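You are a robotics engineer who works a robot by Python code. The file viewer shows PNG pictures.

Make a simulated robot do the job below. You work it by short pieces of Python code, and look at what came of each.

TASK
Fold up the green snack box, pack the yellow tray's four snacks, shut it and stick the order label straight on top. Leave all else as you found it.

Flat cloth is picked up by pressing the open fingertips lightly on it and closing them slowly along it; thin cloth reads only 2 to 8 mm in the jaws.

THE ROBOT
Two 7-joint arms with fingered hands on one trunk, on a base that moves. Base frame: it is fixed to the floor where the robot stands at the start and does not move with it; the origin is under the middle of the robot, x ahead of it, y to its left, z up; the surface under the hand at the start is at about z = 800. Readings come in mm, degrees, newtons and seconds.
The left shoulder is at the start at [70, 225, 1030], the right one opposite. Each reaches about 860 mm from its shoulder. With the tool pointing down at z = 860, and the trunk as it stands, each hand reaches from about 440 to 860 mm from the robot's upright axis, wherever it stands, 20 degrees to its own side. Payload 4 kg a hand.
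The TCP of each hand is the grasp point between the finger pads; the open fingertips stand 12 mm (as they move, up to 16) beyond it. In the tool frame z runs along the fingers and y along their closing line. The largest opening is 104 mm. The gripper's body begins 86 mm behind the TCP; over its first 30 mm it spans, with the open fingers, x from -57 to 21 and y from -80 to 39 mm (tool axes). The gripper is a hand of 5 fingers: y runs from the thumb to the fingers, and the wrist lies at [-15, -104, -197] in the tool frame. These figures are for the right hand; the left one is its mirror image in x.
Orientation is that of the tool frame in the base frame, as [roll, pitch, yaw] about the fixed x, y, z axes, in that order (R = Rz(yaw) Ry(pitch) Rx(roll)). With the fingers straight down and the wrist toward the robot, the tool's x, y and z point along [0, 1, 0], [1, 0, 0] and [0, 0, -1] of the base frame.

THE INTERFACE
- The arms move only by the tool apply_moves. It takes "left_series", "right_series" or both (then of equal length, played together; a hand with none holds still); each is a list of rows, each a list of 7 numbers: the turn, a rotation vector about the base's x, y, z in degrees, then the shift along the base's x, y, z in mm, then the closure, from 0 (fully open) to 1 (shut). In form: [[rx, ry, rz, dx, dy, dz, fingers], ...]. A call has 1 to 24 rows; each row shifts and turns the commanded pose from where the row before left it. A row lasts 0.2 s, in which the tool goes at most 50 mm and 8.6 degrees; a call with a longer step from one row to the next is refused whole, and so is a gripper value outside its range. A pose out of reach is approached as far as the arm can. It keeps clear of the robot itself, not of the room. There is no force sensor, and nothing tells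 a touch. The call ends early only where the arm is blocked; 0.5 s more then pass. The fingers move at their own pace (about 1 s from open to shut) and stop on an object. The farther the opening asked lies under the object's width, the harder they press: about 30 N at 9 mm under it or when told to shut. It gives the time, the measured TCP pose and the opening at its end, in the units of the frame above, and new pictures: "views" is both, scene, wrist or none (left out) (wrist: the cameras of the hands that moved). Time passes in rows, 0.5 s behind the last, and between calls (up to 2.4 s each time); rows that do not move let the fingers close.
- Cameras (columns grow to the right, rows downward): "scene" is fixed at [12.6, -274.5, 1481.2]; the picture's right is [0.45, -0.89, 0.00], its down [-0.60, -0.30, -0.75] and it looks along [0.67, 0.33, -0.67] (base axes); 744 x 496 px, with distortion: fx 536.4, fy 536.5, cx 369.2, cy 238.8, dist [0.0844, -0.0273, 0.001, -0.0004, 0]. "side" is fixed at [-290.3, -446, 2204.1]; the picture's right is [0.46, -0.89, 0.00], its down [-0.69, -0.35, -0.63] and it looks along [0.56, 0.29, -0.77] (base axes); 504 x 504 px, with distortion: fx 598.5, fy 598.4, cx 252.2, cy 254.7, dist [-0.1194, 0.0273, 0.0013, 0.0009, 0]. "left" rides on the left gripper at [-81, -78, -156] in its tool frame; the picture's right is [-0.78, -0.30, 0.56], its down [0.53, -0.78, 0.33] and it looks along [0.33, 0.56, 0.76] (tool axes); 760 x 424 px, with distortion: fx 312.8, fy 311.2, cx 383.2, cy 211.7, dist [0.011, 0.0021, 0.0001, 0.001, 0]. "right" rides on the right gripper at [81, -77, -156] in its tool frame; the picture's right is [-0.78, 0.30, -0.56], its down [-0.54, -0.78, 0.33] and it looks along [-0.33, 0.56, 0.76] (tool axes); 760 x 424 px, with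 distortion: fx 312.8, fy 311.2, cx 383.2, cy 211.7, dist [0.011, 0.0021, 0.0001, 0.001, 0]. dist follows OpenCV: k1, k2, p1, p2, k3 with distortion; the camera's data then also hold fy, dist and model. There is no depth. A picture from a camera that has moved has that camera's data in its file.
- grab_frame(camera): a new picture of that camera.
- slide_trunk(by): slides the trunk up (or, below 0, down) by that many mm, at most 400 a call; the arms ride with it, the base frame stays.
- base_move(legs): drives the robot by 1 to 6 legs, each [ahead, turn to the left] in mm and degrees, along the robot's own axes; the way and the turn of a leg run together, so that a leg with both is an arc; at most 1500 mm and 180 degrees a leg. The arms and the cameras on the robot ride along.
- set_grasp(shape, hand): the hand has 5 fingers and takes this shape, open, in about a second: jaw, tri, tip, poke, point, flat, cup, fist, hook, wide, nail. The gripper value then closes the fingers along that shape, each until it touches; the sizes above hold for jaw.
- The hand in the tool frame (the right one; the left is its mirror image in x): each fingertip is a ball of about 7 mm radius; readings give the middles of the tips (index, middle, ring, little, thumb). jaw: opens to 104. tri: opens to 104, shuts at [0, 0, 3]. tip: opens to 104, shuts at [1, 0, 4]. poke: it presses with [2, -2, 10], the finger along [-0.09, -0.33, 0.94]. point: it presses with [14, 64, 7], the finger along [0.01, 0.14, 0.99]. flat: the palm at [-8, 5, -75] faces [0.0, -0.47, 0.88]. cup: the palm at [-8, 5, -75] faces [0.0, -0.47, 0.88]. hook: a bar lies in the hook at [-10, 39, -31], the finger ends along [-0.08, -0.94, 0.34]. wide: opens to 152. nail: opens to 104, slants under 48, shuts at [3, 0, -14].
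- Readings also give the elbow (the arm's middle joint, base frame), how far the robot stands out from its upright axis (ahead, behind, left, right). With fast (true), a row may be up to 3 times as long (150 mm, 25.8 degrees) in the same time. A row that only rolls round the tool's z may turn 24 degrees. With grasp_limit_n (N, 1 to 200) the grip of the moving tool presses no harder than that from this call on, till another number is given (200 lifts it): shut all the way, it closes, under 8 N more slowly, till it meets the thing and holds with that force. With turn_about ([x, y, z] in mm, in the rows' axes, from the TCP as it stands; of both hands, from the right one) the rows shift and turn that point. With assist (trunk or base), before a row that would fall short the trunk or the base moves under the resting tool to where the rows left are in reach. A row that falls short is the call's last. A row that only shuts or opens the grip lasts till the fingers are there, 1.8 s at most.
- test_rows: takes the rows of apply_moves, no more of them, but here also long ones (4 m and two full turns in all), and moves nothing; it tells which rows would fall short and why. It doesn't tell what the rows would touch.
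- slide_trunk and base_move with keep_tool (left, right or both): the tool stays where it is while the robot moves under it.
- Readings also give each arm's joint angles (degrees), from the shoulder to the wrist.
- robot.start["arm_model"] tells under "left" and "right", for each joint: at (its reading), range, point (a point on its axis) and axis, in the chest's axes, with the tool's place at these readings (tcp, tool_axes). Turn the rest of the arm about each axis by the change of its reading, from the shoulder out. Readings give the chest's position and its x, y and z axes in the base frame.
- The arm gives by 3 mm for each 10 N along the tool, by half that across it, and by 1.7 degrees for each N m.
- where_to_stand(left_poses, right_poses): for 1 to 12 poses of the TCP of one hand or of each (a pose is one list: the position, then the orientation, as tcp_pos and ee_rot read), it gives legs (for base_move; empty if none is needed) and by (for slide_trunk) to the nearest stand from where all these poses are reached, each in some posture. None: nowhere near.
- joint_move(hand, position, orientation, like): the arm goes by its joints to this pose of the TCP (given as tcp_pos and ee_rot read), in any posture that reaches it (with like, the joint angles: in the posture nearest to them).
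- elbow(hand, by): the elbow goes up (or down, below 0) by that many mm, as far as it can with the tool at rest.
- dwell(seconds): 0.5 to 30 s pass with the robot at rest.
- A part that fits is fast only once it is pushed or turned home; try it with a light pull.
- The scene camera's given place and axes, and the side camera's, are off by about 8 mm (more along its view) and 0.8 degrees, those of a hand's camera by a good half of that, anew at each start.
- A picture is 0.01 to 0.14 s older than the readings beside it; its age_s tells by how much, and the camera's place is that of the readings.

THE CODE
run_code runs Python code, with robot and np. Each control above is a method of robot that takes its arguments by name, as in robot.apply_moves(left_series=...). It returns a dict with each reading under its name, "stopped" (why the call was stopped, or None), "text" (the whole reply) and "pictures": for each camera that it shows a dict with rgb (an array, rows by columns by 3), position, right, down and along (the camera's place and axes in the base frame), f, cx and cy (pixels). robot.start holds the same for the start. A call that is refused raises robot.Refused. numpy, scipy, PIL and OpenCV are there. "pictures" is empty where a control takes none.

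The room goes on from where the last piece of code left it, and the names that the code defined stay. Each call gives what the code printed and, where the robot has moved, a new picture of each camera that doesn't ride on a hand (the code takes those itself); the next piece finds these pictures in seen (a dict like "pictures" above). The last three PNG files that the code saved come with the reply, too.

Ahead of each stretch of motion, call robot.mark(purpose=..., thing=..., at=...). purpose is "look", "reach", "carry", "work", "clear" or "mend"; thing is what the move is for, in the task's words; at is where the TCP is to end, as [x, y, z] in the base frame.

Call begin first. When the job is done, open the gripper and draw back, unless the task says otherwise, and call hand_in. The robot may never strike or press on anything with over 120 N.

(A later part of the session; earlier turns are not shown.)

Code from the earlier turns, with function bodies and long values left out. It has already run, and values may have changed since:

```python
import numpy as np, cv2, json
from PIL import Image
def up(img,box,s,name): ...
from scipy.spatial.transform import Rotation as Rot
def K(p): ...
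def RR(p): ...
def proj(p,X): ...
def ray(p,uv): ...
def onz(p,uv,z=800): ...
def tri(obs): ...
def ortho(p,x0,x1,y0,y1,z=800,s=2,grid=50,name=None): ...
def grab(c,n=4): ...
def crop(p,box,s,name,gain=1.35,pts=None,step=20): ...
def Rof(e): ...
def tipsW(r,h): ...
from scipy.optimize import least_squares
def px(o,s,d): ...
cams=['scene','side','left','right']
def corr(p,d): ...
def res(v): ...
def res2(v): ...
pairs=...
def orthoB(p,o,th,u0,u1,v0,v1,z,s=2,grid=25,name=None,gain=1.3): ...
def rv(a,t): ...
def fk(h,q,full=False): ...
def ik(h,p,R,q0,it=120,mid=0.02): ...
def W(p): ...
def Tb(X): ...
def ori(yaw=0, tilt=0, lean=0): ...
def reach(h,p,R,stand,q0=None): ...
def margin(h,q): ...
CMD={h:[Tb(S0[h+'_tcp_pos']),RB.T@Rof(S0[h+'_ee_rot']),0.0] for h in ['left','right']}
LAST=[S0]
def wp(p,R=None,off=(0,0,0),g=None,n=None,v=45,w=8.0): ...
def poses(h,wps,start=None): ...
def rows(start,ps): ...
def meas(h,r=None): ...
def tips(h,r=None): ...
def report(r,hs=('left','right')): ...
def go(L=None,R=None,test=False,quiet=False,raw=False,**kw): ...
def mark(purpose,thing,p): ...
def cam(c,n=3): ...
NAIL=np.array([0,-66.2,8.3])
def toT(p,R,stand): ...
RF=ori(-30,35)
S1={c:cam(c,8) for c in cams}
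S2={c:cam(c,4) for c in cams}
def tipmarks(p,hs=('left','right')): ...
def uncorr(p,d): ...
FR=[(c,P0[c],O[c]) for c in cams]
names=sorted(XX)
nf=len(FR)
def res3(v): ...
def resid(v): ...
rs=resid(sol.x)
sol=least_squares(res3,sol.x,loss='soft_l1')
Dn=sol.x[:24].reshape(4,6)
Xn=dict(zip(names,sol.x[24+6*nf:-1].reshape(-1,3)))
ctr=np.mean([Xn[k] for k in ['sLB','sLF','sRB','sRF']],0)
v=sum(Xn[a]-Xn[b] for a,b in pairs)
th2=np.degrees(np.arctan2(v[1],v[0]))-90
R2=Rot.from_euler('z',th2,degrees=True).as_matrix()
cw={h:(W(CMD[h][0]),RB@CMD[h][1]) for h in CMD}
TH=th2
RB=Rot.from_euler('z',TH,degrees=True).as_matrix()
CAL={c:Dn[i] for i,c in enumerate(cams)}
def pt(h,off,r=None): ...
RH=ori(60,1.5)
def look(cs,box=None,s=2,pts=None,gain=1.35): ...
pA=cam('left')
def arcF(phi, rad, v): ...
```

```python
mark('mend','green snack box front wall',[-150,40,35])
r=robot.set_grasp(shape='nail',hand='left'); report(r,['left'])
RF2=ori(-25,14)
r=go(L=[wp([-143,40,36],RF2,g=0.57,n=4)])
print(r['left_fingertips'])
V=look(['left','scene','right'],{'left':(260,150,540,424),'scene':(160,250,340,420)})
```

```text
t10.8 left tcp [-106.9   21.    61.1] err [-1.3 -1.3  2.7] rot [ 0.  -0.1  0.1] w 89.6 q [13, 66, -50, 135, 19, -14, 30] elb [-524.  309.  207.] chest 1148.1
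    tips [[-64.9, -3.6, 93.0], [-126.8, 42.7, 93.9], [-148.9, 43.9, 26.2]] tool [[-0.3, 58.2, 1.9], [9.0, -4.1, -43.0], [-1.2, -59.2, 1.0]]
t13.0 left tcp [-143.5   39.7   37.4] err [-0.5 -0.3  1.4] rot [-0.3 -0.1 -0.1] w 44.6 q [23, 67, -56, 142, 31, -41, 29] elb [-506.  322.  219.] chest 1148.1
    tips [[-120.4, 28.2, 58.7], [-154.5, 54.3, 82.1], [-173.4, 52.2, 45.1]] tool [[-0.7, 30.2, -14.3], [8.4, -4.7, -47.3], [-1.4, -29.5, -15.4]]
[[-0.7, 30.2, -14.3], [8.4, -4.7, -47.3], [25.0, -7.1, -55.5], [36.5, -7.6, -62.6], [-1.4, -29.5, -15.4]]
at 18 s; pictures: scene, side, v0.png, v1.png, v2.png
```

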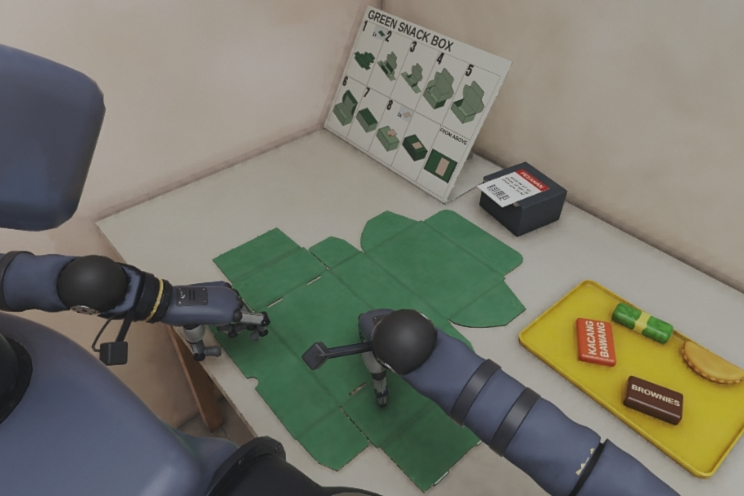

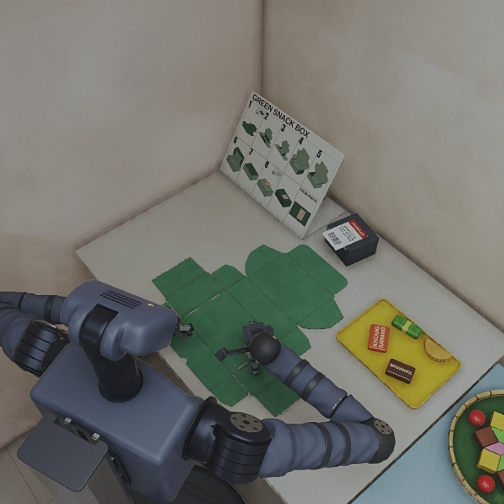

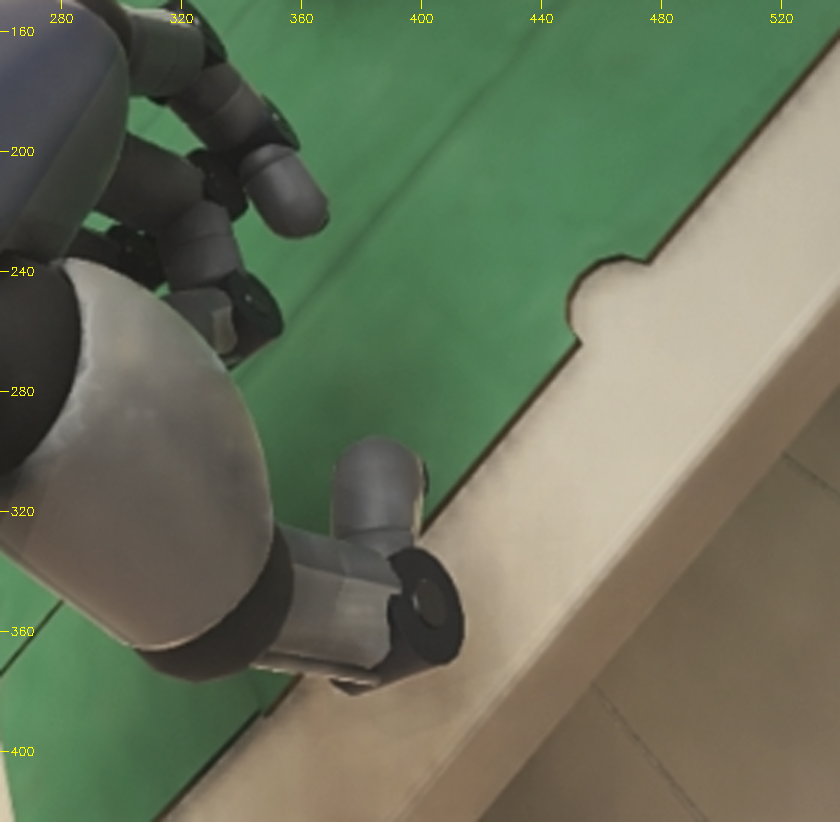

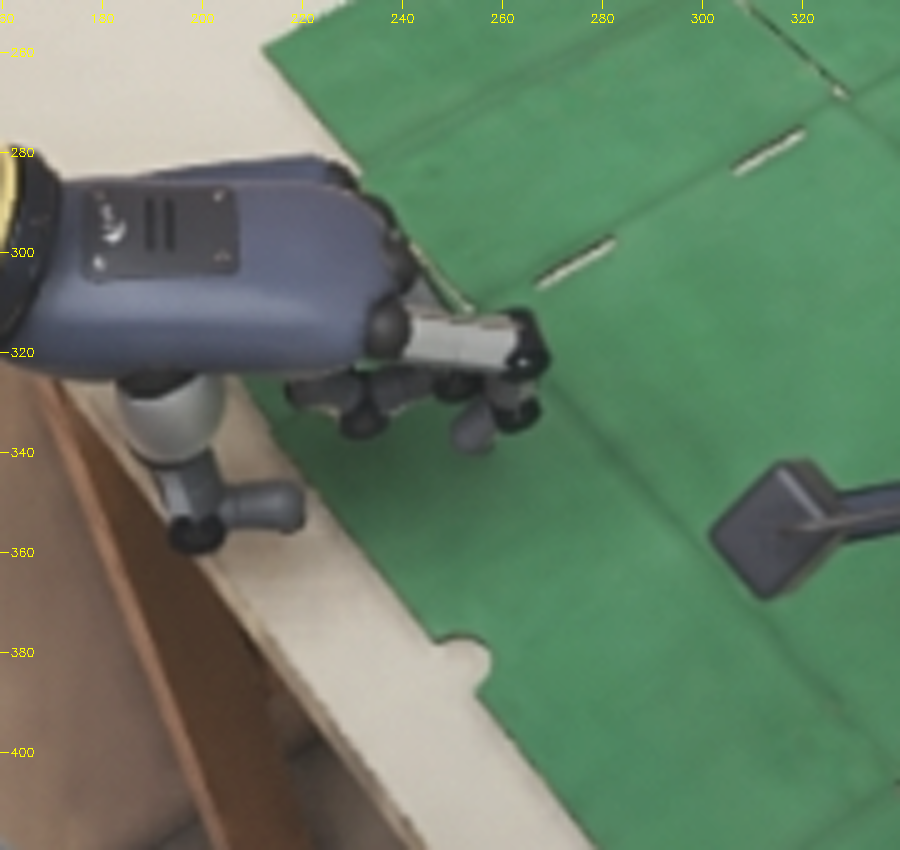

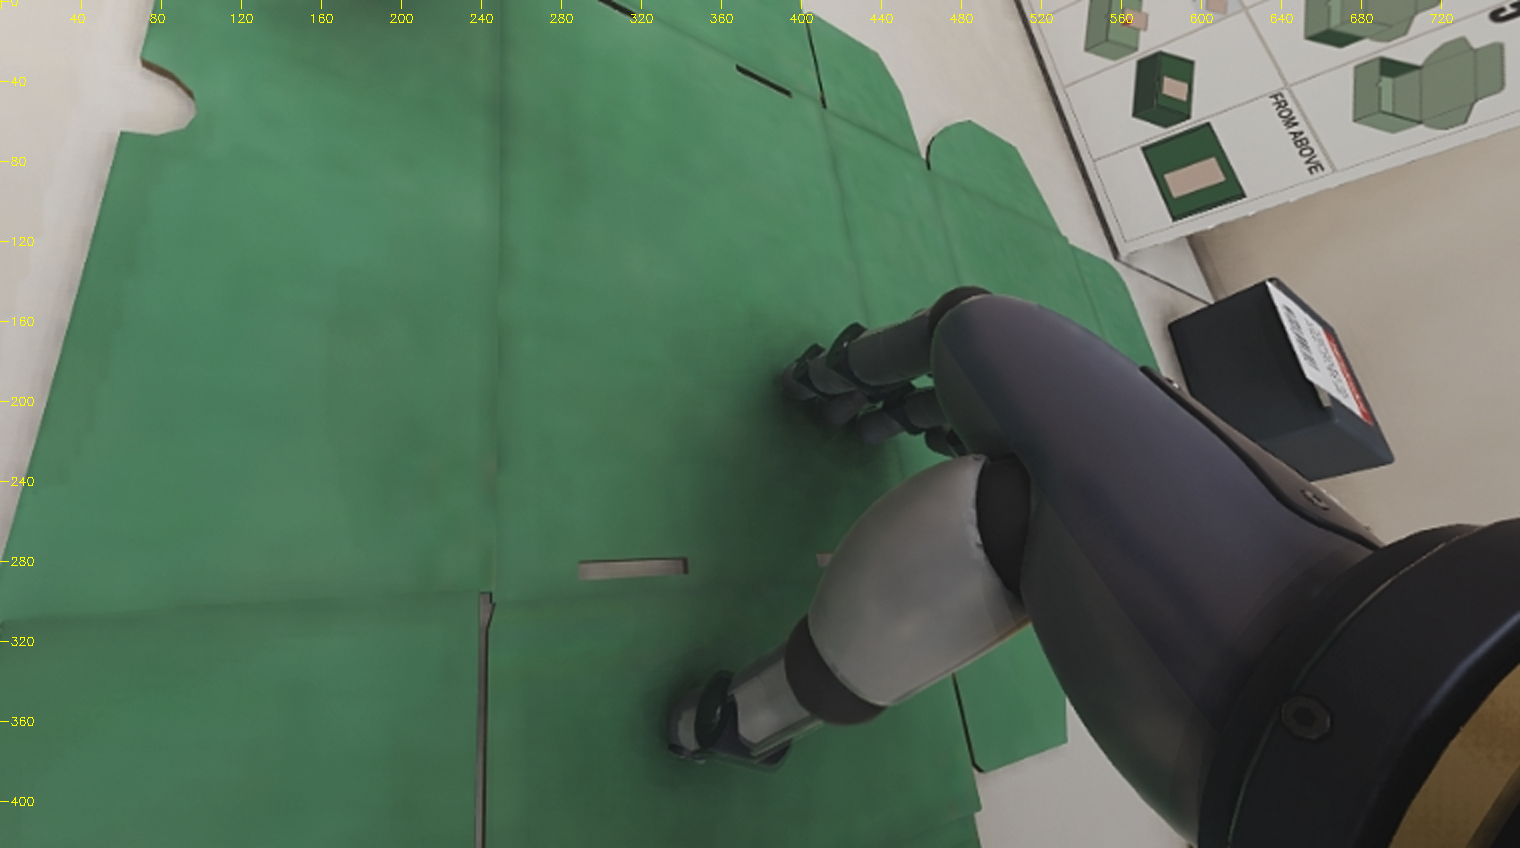

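```python
def toTool(h,X,r=None):
    p,R=meas(h,r); return (Tb(X)-p)@R
def cp(o,s,v): return np.array([o[0]+(v[0]+.5)/s-.5,o[1]+(v[1]+.5)/s-.5])
for nm,a,b in [('tip',(377,480),(281,506)),('IP',(398,628),(196,520)),('MCP',(215,590),(178,455)),('itip',(293,203),(474,431)),('iDIP',(262,140),(515,405))]:
    X,e=tri([(V['left'],cp((260,150),3,a)),(V['scene'],cp((160,250),5,b))]); print(nm,toTool('left',X).round(1),np.round(e,1))
report(LAST[0])
crop(V['left'],(340,280,440,390),9,'a.png',gain=1.8,step=10);crop(V['scene'],(180,310,280,370),12,'b.png',gain=2,step=10);
```

```text
tip [ -1.1 -28.7 -15.9] [1.1 0.4]
IP [  0.3 -51.9 -21.8] [0.4 0.1]
MCP [  4.  -43.9 -51. ] [8.8 2.4]
itip [ -1.2  30.6 -14.9] [0.1 0.1]
iDIP [ -1.6  45.2 -19.5] [0.3 0.1]
t13.0 left tcp [-143.5   39.7   37.4] err [-0.5 -0.3  1.4] rot [-0.3 -0.1 -0.1] w 44.6 q [23, 67, -56, 142, 31, -41, 29] elb [-506.  322.  219.] chest 1148.1
    tips [[-120.4, 28.2, 58.7], [-154.5, 54.3, 82.1], [-173.4, 52.2, 45.1]] tool [[-0.7, 30.2, -14.3], [8.4, -4.7, -47.3], [-1.4, -29.5, -15.4]]
t13.0 right tcp [   0.  -104.1   11.5] err [0.  0.9 3.5] rot [-0.1 -0.  -0. ] w 93.8 q [50, 44, -74, 126, -146, 66, -136] elb [  -5. -513.  189.] chest 1148.1
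    tips [[23.6, -50.9, 9.8], [39.0, -59.0, 8.4], [-28.9, -153.2, 9.7]] tool [[6.2, 57.8, 3.1], [-11.2, 58.5, 4.6], [0.4, -57.0, 0.4]]
at 18 s; pictures: a.png, b.png
```

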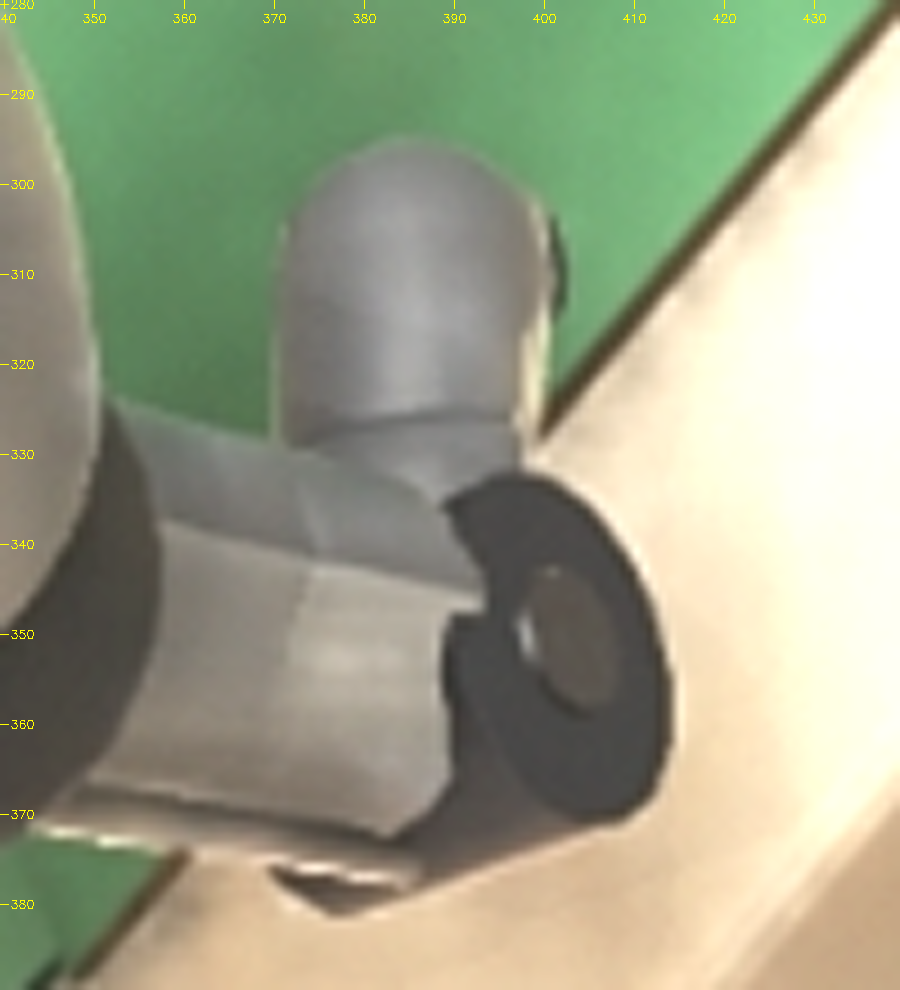

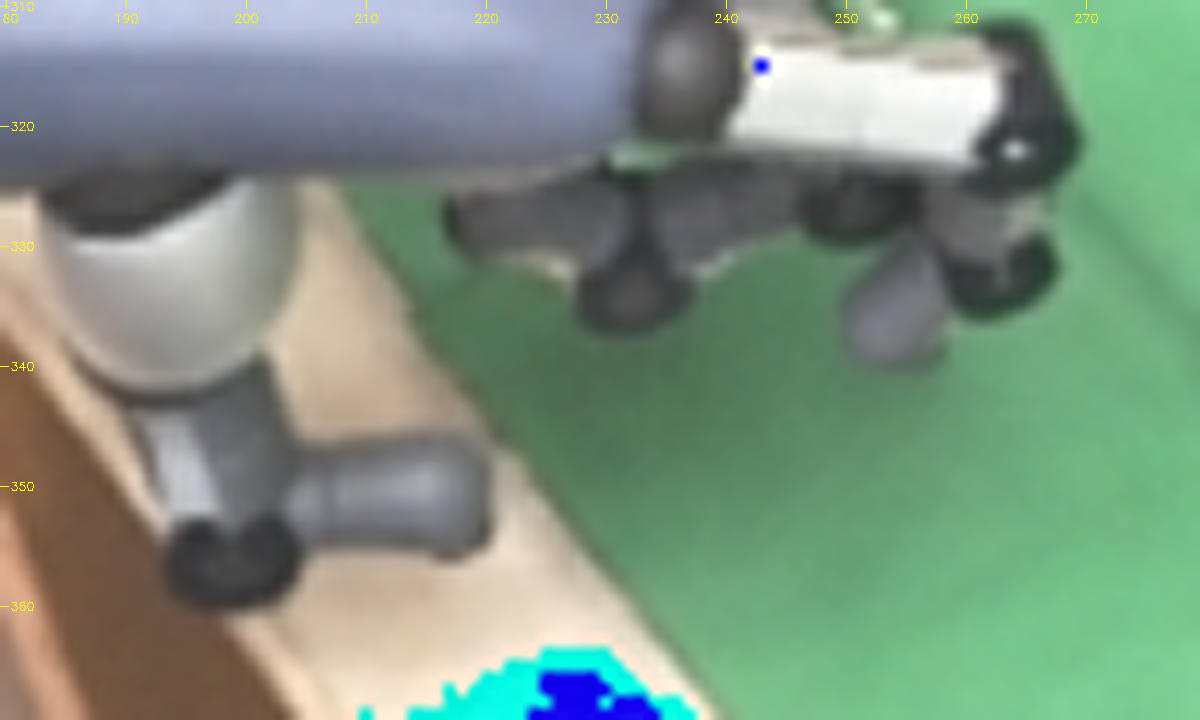

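```python
def H(R=np.eye(3),t=(0,0,0)):
    M=np.eye(4); M[:3,:3]=R; M[:3,3]=t; return M
def child(Tp,origin,dirdeg,ang):
    # panel frame: x away from its hinge, y along the hinge, z the inside face
    return Tp@H(t=origin)@H(Rot.from_euler('z',dirdeg,degrees=True).as_matrix())@H(Rot.from_euler('y',-ang,degrees=True).as_matrix())
BX=dict(u=0,v=0,th=0,F=0,B=0,FL=0,FR=0,BL=0,BR=0,L=0,R=0,Ls=0,Rs=0,Li=0,Ri=0,lid=0,WL=0,WR=0,T=0)
ear=np.array([(0,3),(70,3),(73,6),(73,60),(48.5,72.5),(0,75.5)],float)
wing=np.array([(0,2),(12,3),(28,12),(45,28),(58,46),(68.5,65),(68.5,118),(0,143)],float)
def rect(l,w0,w1=None): w1=w1 or w0; return np.array([(0,-w0),(l,-w1),(l,w1),(0,w0)],float)
def panels(b):
    T={}; G={}
    T['base']=H(Rot.from_euler('z',b['th'],degrees=True).as_matrix(),(b['u'],b['v'],0.75)); G['base']=np.array([(-77,-117.5),(77,-117.5),(77,117.5),(-77,117.5)])
    T['F']=child(T['base'],(-77,0,0),180,b['F']); G['F']=np.array([(0,-114.5),(77,-114.5),(77,-11),(67,-5),(67,5),(77,11),(77,114.5),(0,114.5)])
    T['B']=child(T['base'],(77,0,0),0,b['B']); G['B']=rect(78.5,114.5)
    for k,par,s in [('FL','F',-1),('FR','F',1),('BL','B',1),('BR','B',-1)]:
        T[k]=child(T[par],(0,s*114.5,0),90*s,b[k]); G[k]=ear*[1,-s]
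    for k,s in [('L',1),('R',-1)]:
        T[k]=child(T['base'],(0,s*117.5,0),90*s,b[k]); G[k]=rect(80,78)
        T[k+'s']=child(T[k],(80,0,0),0,b[k+'s']); G[k+'s']=rect(6,74)
        T[k+'i']=child(T[k+'s'],(6,0,0),0,b[k+'i']); G[k+'i']=np.array([(0,-74),(76,-71),(76,-55),(79,-54),(79,-27),(76,-26),(76,26),(79,27),(79,54),(76,55),(76,71),(0,74)],float)
    T['lid']=child(T['B'],(78.5,0,0),0,b['lid']); G['lid']=rect(149.5,108)
    for k,s in [('WL',1),('WR',-1)]:
        T[k]=child(T['lid'],(0,s*108,0),90*s,b[k]); G[k]=wing*[1,-s]
    T['T']=child(T['lid'],(149.5,0,0),0,b['T']); G['T']=np.array([(0,-102),(51,-102),(65,-96),(71,-82),(71,82),(65,96),(51,102),(0,102)],float)
    for i,(a,c) in enumerate([(41,112),(-41,112),(41,-112),(-41,-112)]):
        T['s%d'%i]=T['base']; G['s%d'%i]=np.array([(a-16,c-2.2),(a+16,c-2.2),(a+16,c+2.2),(a-16,c+2.2)])
    return T,G
def PP(b,k,x,y,z=0):
    return (panels(b)[0][k]@np.array([x,y,z,1.]))[:3]
def polys(b):
    T,G=panels(b); return {k:(np.c_[G[k],np.zeros(len(G[k])),np.ones(len(G[k]))]@T[k].T)[:,:3] for k in G}
def over(p,box,s,name,b=None,gain=1.3,only=None,pts=None):
    im=crop(p,box,s,None,gain=float(gain),step=40 if s<4 else 20,pts=None if pts is None else proj(p,W(pts)))
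    if b is not None:
      for k,Q in polys(b).items():
        if only and k not in only: continue
        for i in range(len(Q)):
            seg=Q[i]+np.linspace(0,1,10)[:,None]*(Q[(i+1)%len(Q)]-Q[i]); uv=proj(p,W(seg))
            if (uv<-5000).any(): continue
            q=((uv-box[:2]+.5)*s-.5); cv2.polylines(im,[np.round(q*8).astype(np.int32)],False,(255,60,255),1,cv2.LINE_AA,3)
    if name: Image.fromarray(im).save(name)
    return im
def fitedges(b,keys,views,use,rng=4,iters=4,verbose=True,minc=6):
    # fits the named parameters to green/non-green outlines of the named panels
    b=dict(b)
    gs=[cv2.GaussianBlur((p['rgb'][...,1].astype(np.float32)-p['rgb'][...,0])/(p['rgb'].astype(np.float32).sum(2)+30)*300,(0,0),0.6) for p in views]
    def samp(bb):
        Q=polys(bb); A=[];Bq=[]
        for k in use:
            for i in range(len(Q[k])):
                a,c=Q[k][i],Q[k][(i+1)%len(Q[k])]; n=max(1,int(round(np.linalg.norm(c-a),2)/6))
                for t in (np.arange(n)+.5)/n: A.append(a+(c-a)*t); Bq.append((c-a)/np.linalg.norm(c-a))
        return np.array(A),np.array(Bq)
    for it in range(iters):
        A,Dr=samp(b); obs=[]
        for p,g in zip(views,gs):
            uv=proj(p,W(A)); d=proj(p,W(A+Dr))-uv; d/=np.linalg.norm(d,axis=1,keepdims=True)+1e-9; nrm=d[:,::-1]*[1,-1]
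            ts=np.arange(-rng,rng+.01,0.25); pts_=(uv[:,None]+ts[None,:,None]*nrm[:,None]).astype(np.float32)
            val=cv2.remap(g,pts_[...,0],pts_[...,1],cv2.INTER_LINEAR,borderValue=np.nan); gr=np.abs(val[:,4:]-val[:,:-4]); 
            ok=np.isfinite(gr).all(1); gr=np.nan_to_num(gr); j=gr.argmax(1); ok&=(gr.max(1)>minc)&(j>0)&(j<gr.shape[1]-1)
            obs.append((p,ok,nrm,uv+ts[j+2][:,None]*nrm))
        def f(x):
            bb=dict(b); bb.update(zip(keys,x)); A,_=samp(bb)
            return np.concatenate([((proj(p,W(A[ok]))-t[ok])*n[ok]).sum(1) for p,ok,n,t in obs])
        s=least_squares(f,[b[k] for k in keys],loss='cauchy',f_scale=0.6,diff_step=None,x_scale=1.0); b.update(zip(keys,s.x))
    if verbose: print({k:round(float(b[k]),1) for k in keys},'n',len(s.fun),'med',np.median(np.abs(s.fun)).round(2))
    return b
outl=['Li','Ri','WL','WR','T','FL','FR','BL','BR','F']
b0=fitedges(BX,['u','v','th'],[S1['scene']],outl)
BX=fitedges(BX,['u','v','th'],[V['scene']],outl)
fitedges(BX,['u','v','th'],[V['left'],V['right']],outl,rng=6)
over(V['scene'],(180,190,540,496),4,'a.png',BX); over(V['left'],(0,0,760,424),2,'b.png',BX);
```

```text
{'u': 0.1, 'v': 0.8, 'th': 0.1} n 364 med 0.28
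{'u': 1.6, 'v': 0.9, 'th': -0.2} n 317 med 0.3
{'u': 2.1, 'v': 0.1, 'th': -0.2} n 325 med 0.72
at 18 s; pictures: a.png, b.png
```

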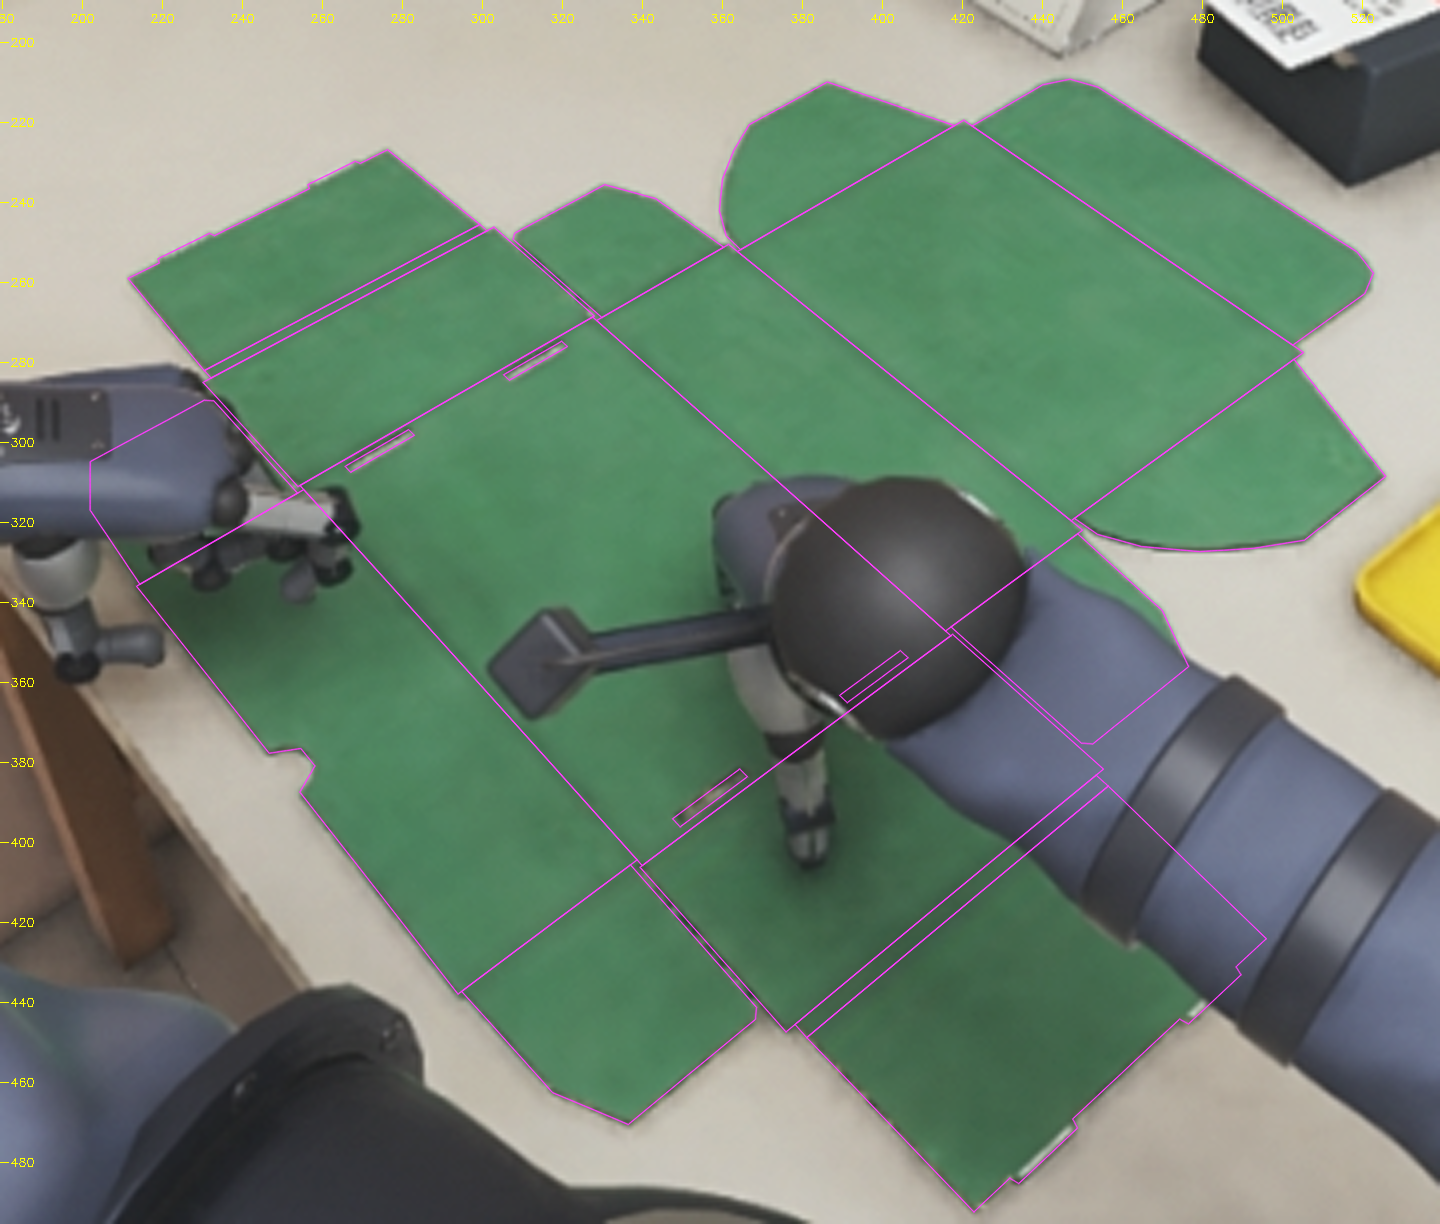

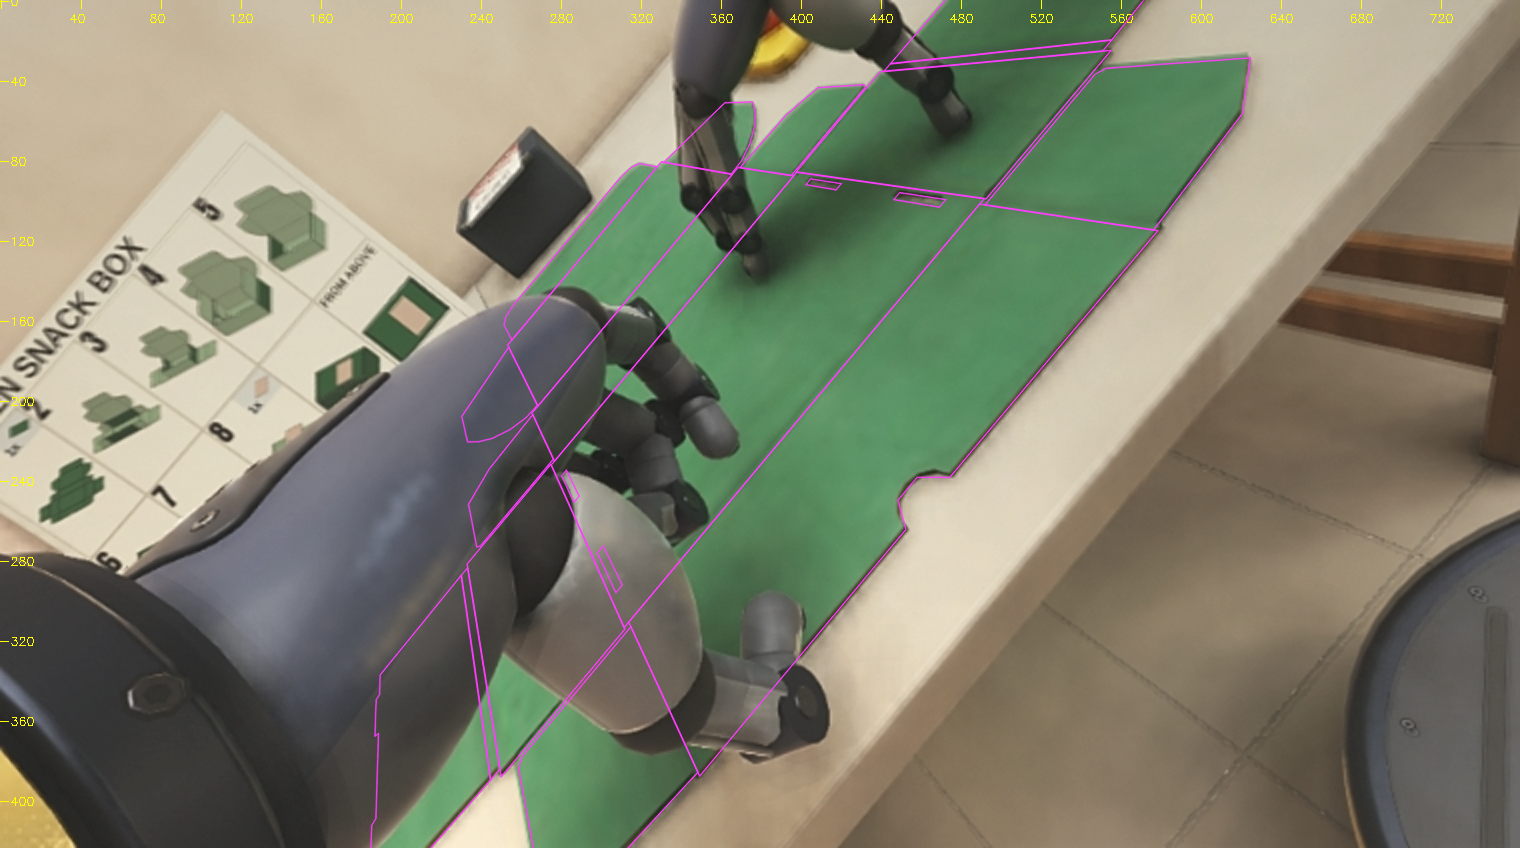

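```python
NT=np.array([-1.4,-29.5,-15.4]); RN=ori(-22,4)
Lw=[wp([-166,33,16],RN,NT,n=2),wp([-163,31,5.5],RN,NT,n=2),wp([-149,26,5.5],RN,NT,n=4)]
go(L=Lw,test=True)
mark('work','green snack box front wall',poses('left',Lw)[-1][0])
r=go(L=Lw)
print(pt('left',NT))
V=look(['left'],{'left':(330,250,480,390)})
V['scene']=cam('scene'); fitedges(BX,['u','v','th','F'],[V['scene']],outl); over(V['scene'],(180,290,320,420),8,'a.png');
```

```text
8 rows; every row is in reach
left fingertips at the last pose, as now bent (base frame): [[390.0, 69.0, 811.0], [372.0, 102.0, 842.0], [380.0, 115.0, 851.0], [387.0, 124.0, 856.0], [348.0, 111.0, 808.0]]
t22.5 left tcp [-121.7   15.7   -4.8] err [-1.5 -0.2  3. ] rot [ 0.1 -0.2  0.1] w 45.1 q [28, 51, -60, 135, 30, -61, 29] elb [-445.  291.  156.] chest 1148.1
    tips [[-95.0, 4.1, 11.6], [-126.1, 26.3, 42.1], [-151.2, 26.5, 8.0]] tool [[-0.7, 30.2, -14.3], [8.4, -4.7, -47.3], [-0.9, -30.4, -15.0]]
[-150.5538973    25.71023798    8.44644581]
{'u': 9.7, 'v': -1.3, 'th': -2.7, 'F': 1.6} n 316 med 0.3
at 26 s; pictures: scene, side, v0.png, a.png
```

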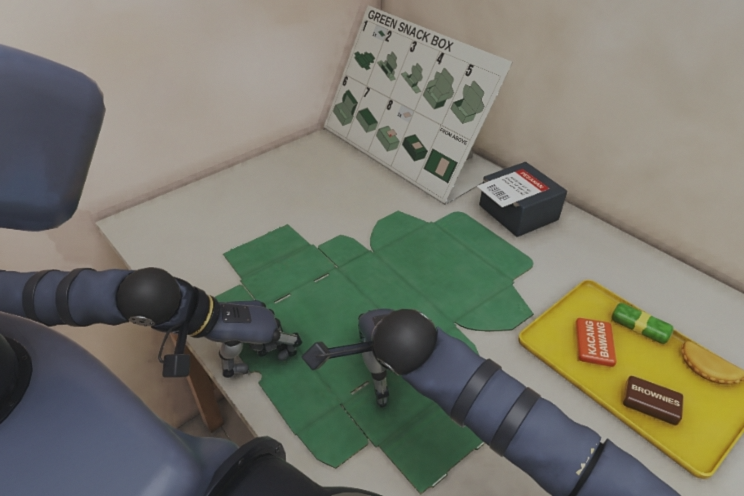

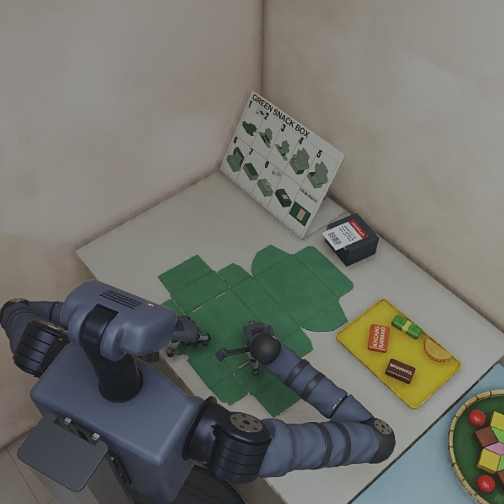

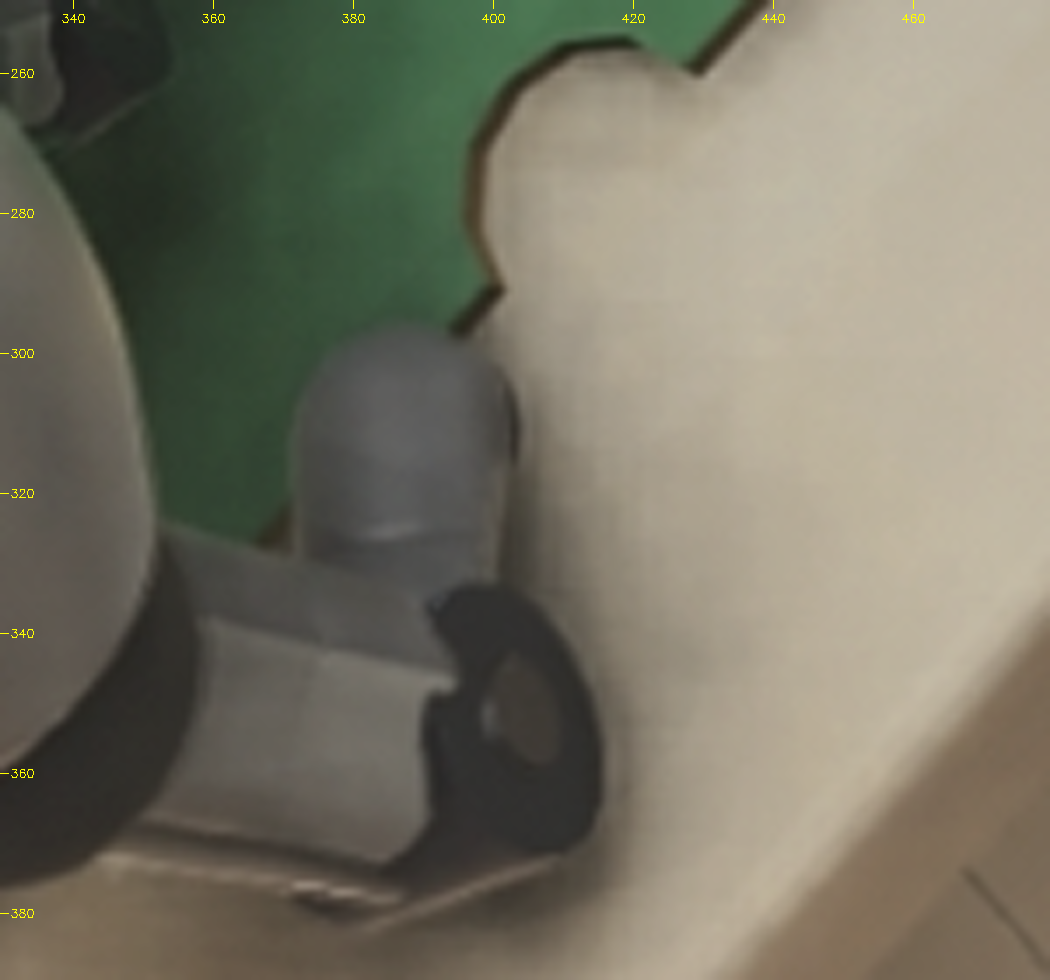

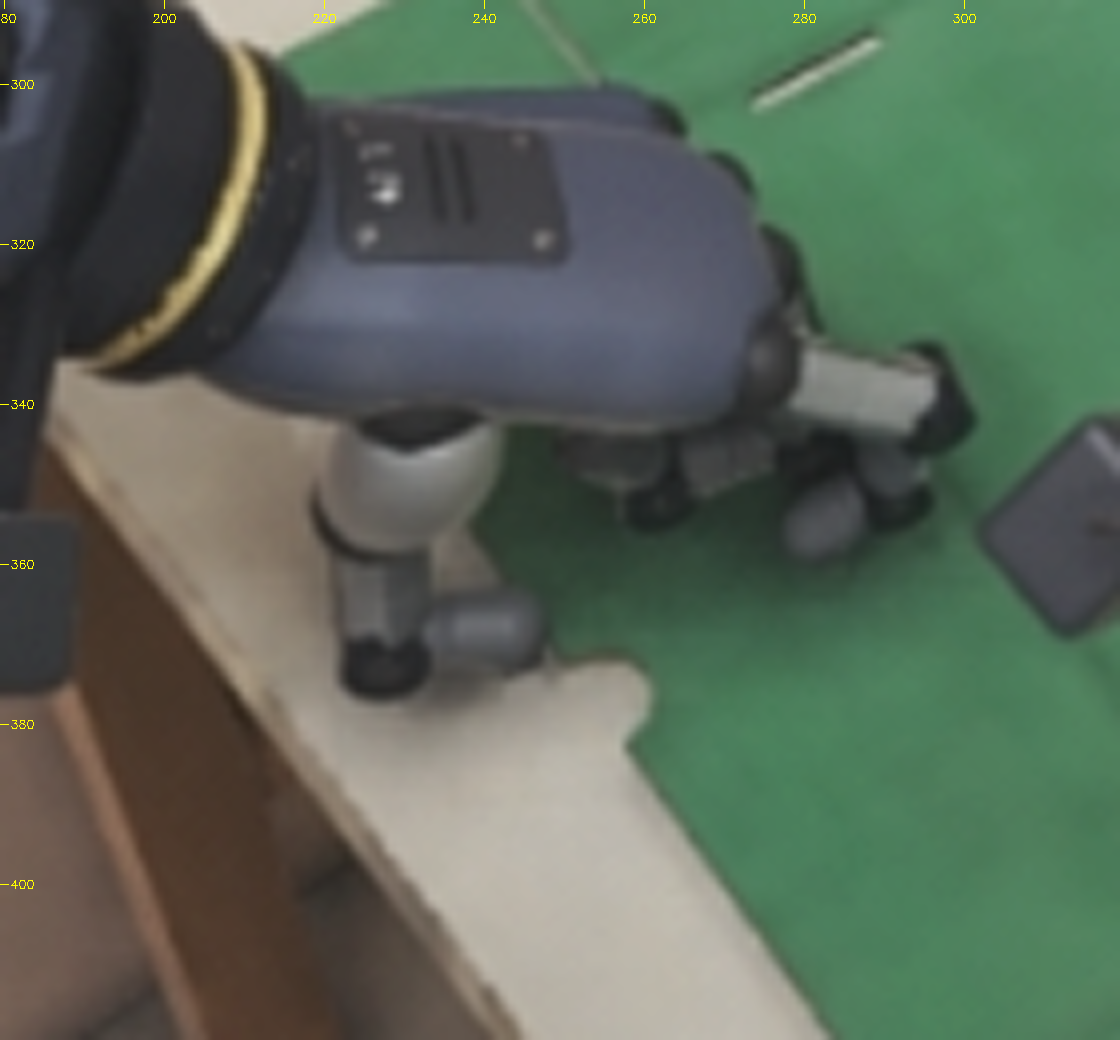

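```python
BX=fitedges(BX,['u','v','th'],[V['scene']],outl,rng=9,iters=5); BX=fitedges(BX,['u','v','th'],[V['scene']],outl)
V['right']=cam('right'); fitedges(BX,['u','v','th','F'],[V['left'],V['right']],outl)
def Bf(p,b=None): # box frame -> table frame
    b=b or BX; return Rot.from_euler('z',b['th'],degrees=True).as_matrix()@np.array(p,float)+[b['u'],b['v'],0]
def Bi(p,b=None):
    b=b or BX; return (np.array(p,float)-[b['u'],b['v'],0])@Rot.from_euler('z',b['th'],degrees=True).as_matrix()
tb=Bi(tips('left')[4]); print('thumb in box frame',tb, 'cmd',Bi(CMD['left'][0]+CMD['left'][1]@NT))
mark('work','green snack box front wall',[-118,14,12])
r=go(R=[wp([0,-105,5],ori(60,-0.5),n=2)])
c0=Bi(CMD['left'][0]+CMD['left'][1]@NT)
def arcN(phi,extra):
    a=np.radians(phi); return Bf(c0+[77*(1-np.cos(a))+extra,0,77*np.sin(a)])
r=go(L=[wp(arcN(a,e),RN,NT,n=1) for a,e in ((0,1.5),(1.5,2.5),(3.5,3),(6,3.5),(9,3.5),(12,3.5))])
V=look(['left'],{'left':(330,150,630,400)})
V['scene']=cam('scene'); fitedges(BX,['u','v','th','F'],[V['scene']],outl); over(V['scene'],(180,270,400,480),5,'a.png',BX);
```

```text
{'u': 10.1, 'v': -1.1, 'th': -2.7} n 335 med 0.5
{'u': 10.1, 'v': -1.1, 'th': -2.7} n 316 med 0.47
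{'u': 10.0, 'v': -2.8, 'th': -2.6, 'F': 0.1} n 279 med 0.29
thumb in box frame [-162.37920544   19.98349306    7.98486994] cmd [-160.1852122    19.58636708    5.5       ]
t30.0 right tcp [   0.9 -103.2   12.9] err [0.9 1.8 7.9] rot [ 1.3 -0.6 -0.2] w 98.6 q [50, 44, -74, 125, -146, 67, -136] elb [  -4. -509.  188.] chest 1148.9
    tips [[24.7, -50.1, 10.7], [40.6, -57.9, 10.9], [-28.4, -155.0, 10.0]] tool [[6.2, 57.8, 3.1], [-11.4, 59.1, 2.9], [-0.7, -59.5, 2.0]]
t31.7 left tcp [-115.2   16.9   10.4] err [-0.2  1.3  2.2] rot [ 0.  -0.2  0.2] w 44.4 q [30, 50, -59, 136, 32, -63, 29] elb [-435.  292.  159.] chest 1148.8
    tips [[-88.5, 5.5, 26.9], [-119.6, 27.7, 57.2], [-144.8, 27.1, 23.4]] tool [[-0.7, 30.2, -14.3], [8.4, -4.7, -47.3], [-1.6, -30.2, -15.3]]
{'u': 11.8, 'v': -0.6, 'th': -3.4, 'F': 2.7} n 306 med 0.25
at 32 s; pictures: scene, side, v0.png, a.png
```

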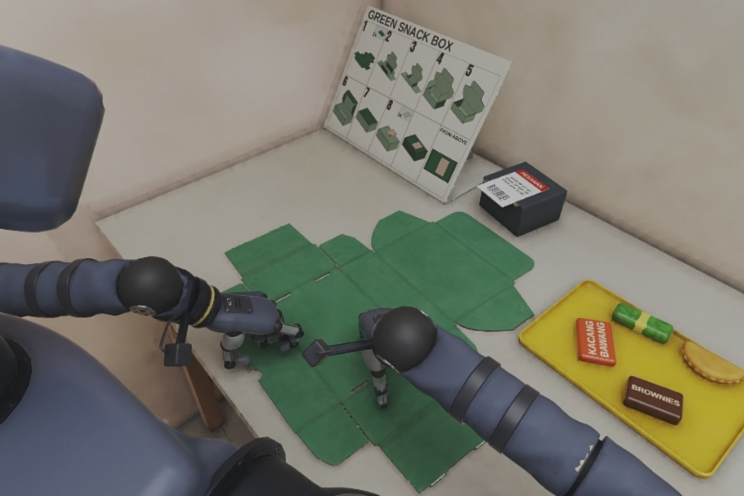

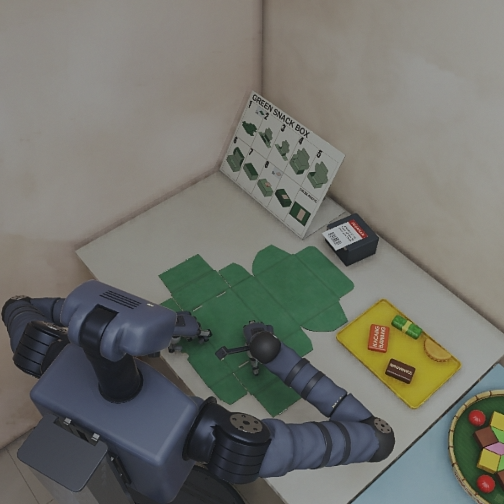

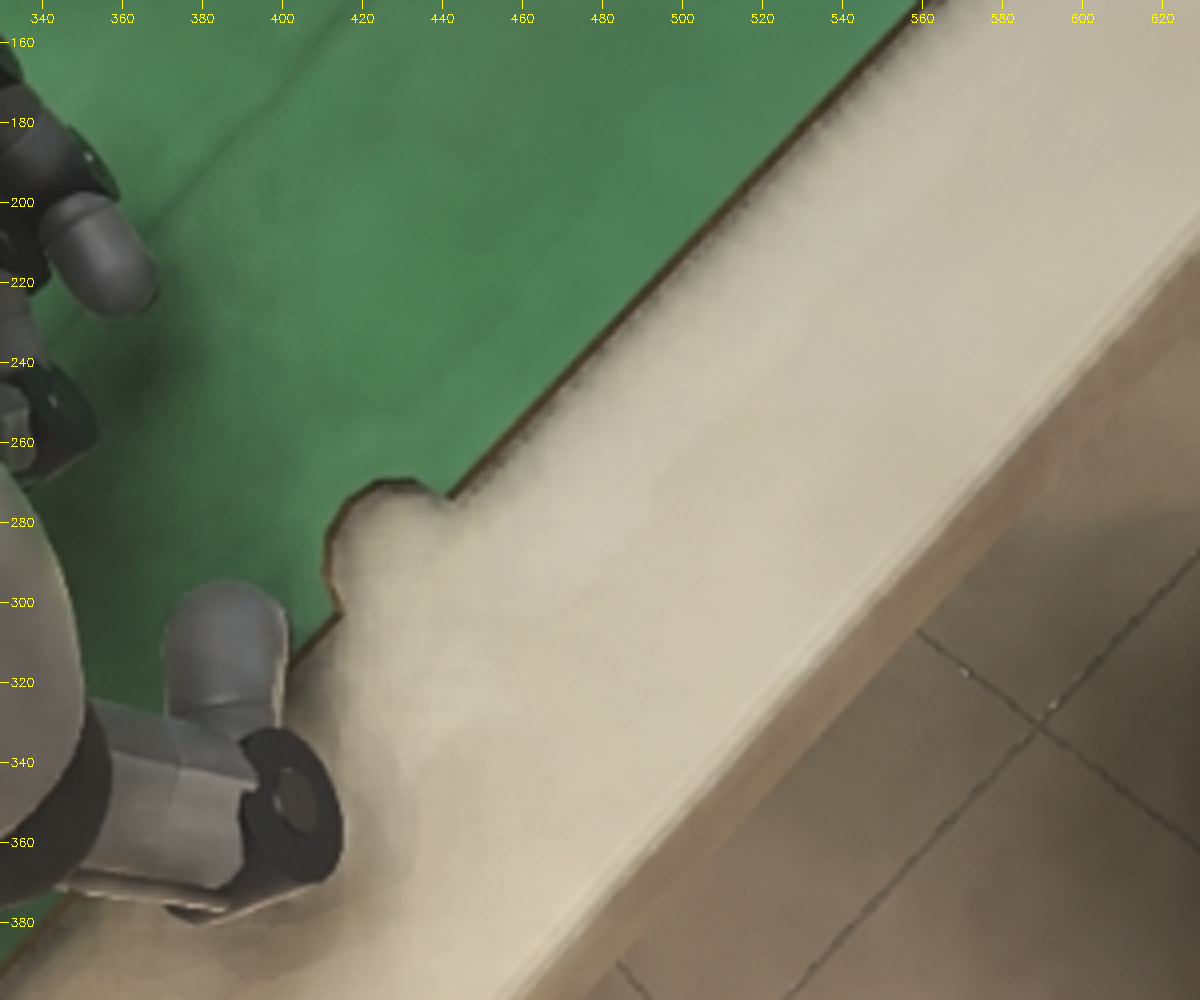

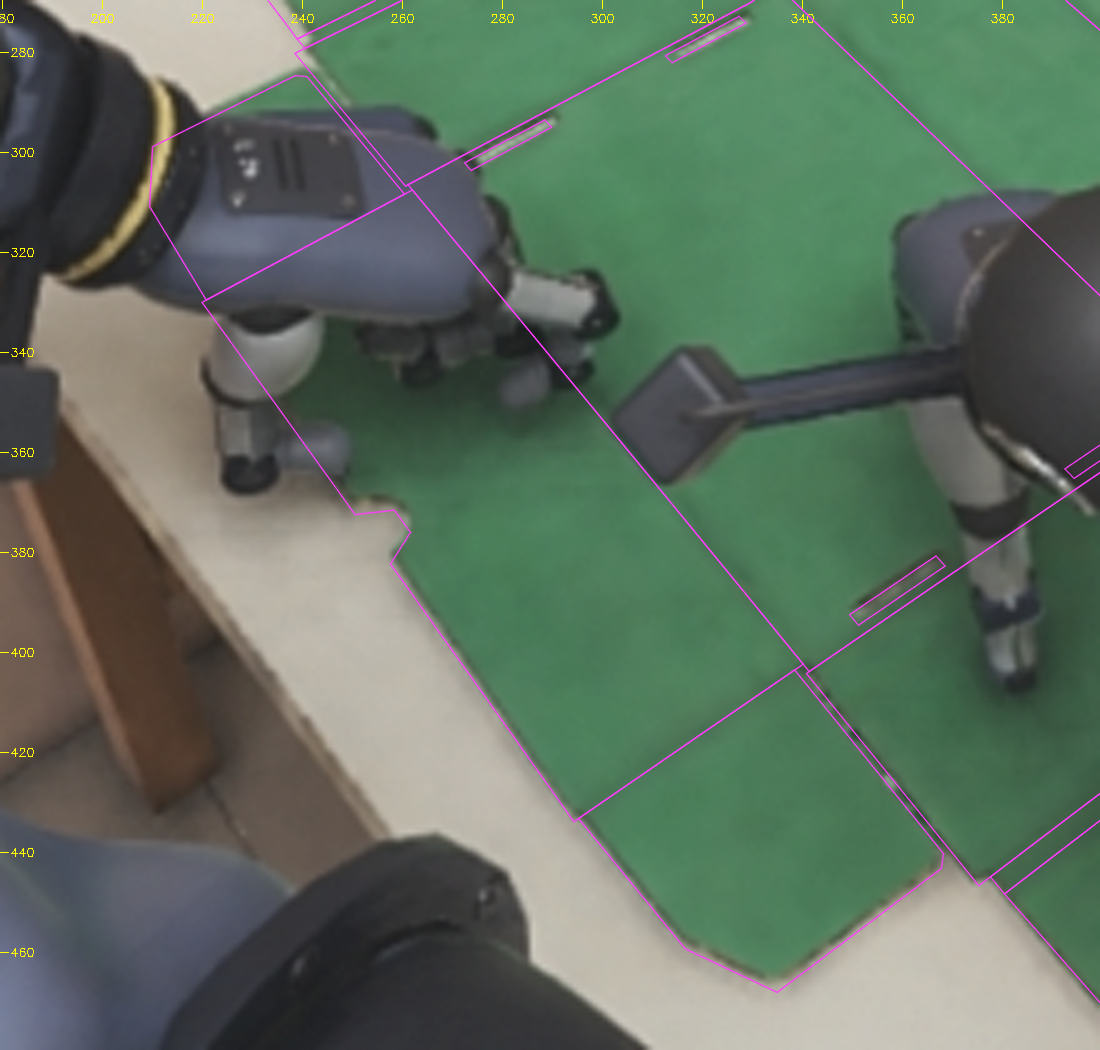

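```python
V['right']=cam('right')
b1=fitedges(BX,['u','v','th','F'],[V['left'],V['right'],V['scene']],outl)
b2=fitedges(b1,['u','v','th','F'],[V['left'],V['right']],outl)
b3=fitedges(b1,['u','v','th','F'],[V['right']],outl)
b4=fitedges(b1,['u','v','th','F'],[V['left']],outl)
BX=b1
over(V['left'],(380,0,760,330),4,'a.png',None,gain=1.2); over(V['right'],(0,0,400,424),3,'b.png',dict(b1,F=0),gain=1.2);
```

```text
{'u': 12.9, 'v': -1.0, 'th': -3.4, 'F': 1.7} n 588 med 0.55
{'u': 12.8, 'v': -1.9, 'th': -3.3, 'F': 1.9} n 288 med 0.72
{'u': 13.2, 'v': -2.0, 'th': -3.3, 'F': 3.2} n 144 med 0.26
{'u': 16.7, 'v': 0.4, 'th': -3.5, 'F': -3.5} n 133 med 0.23
at 32 s; pictures: a.png, b.png
```

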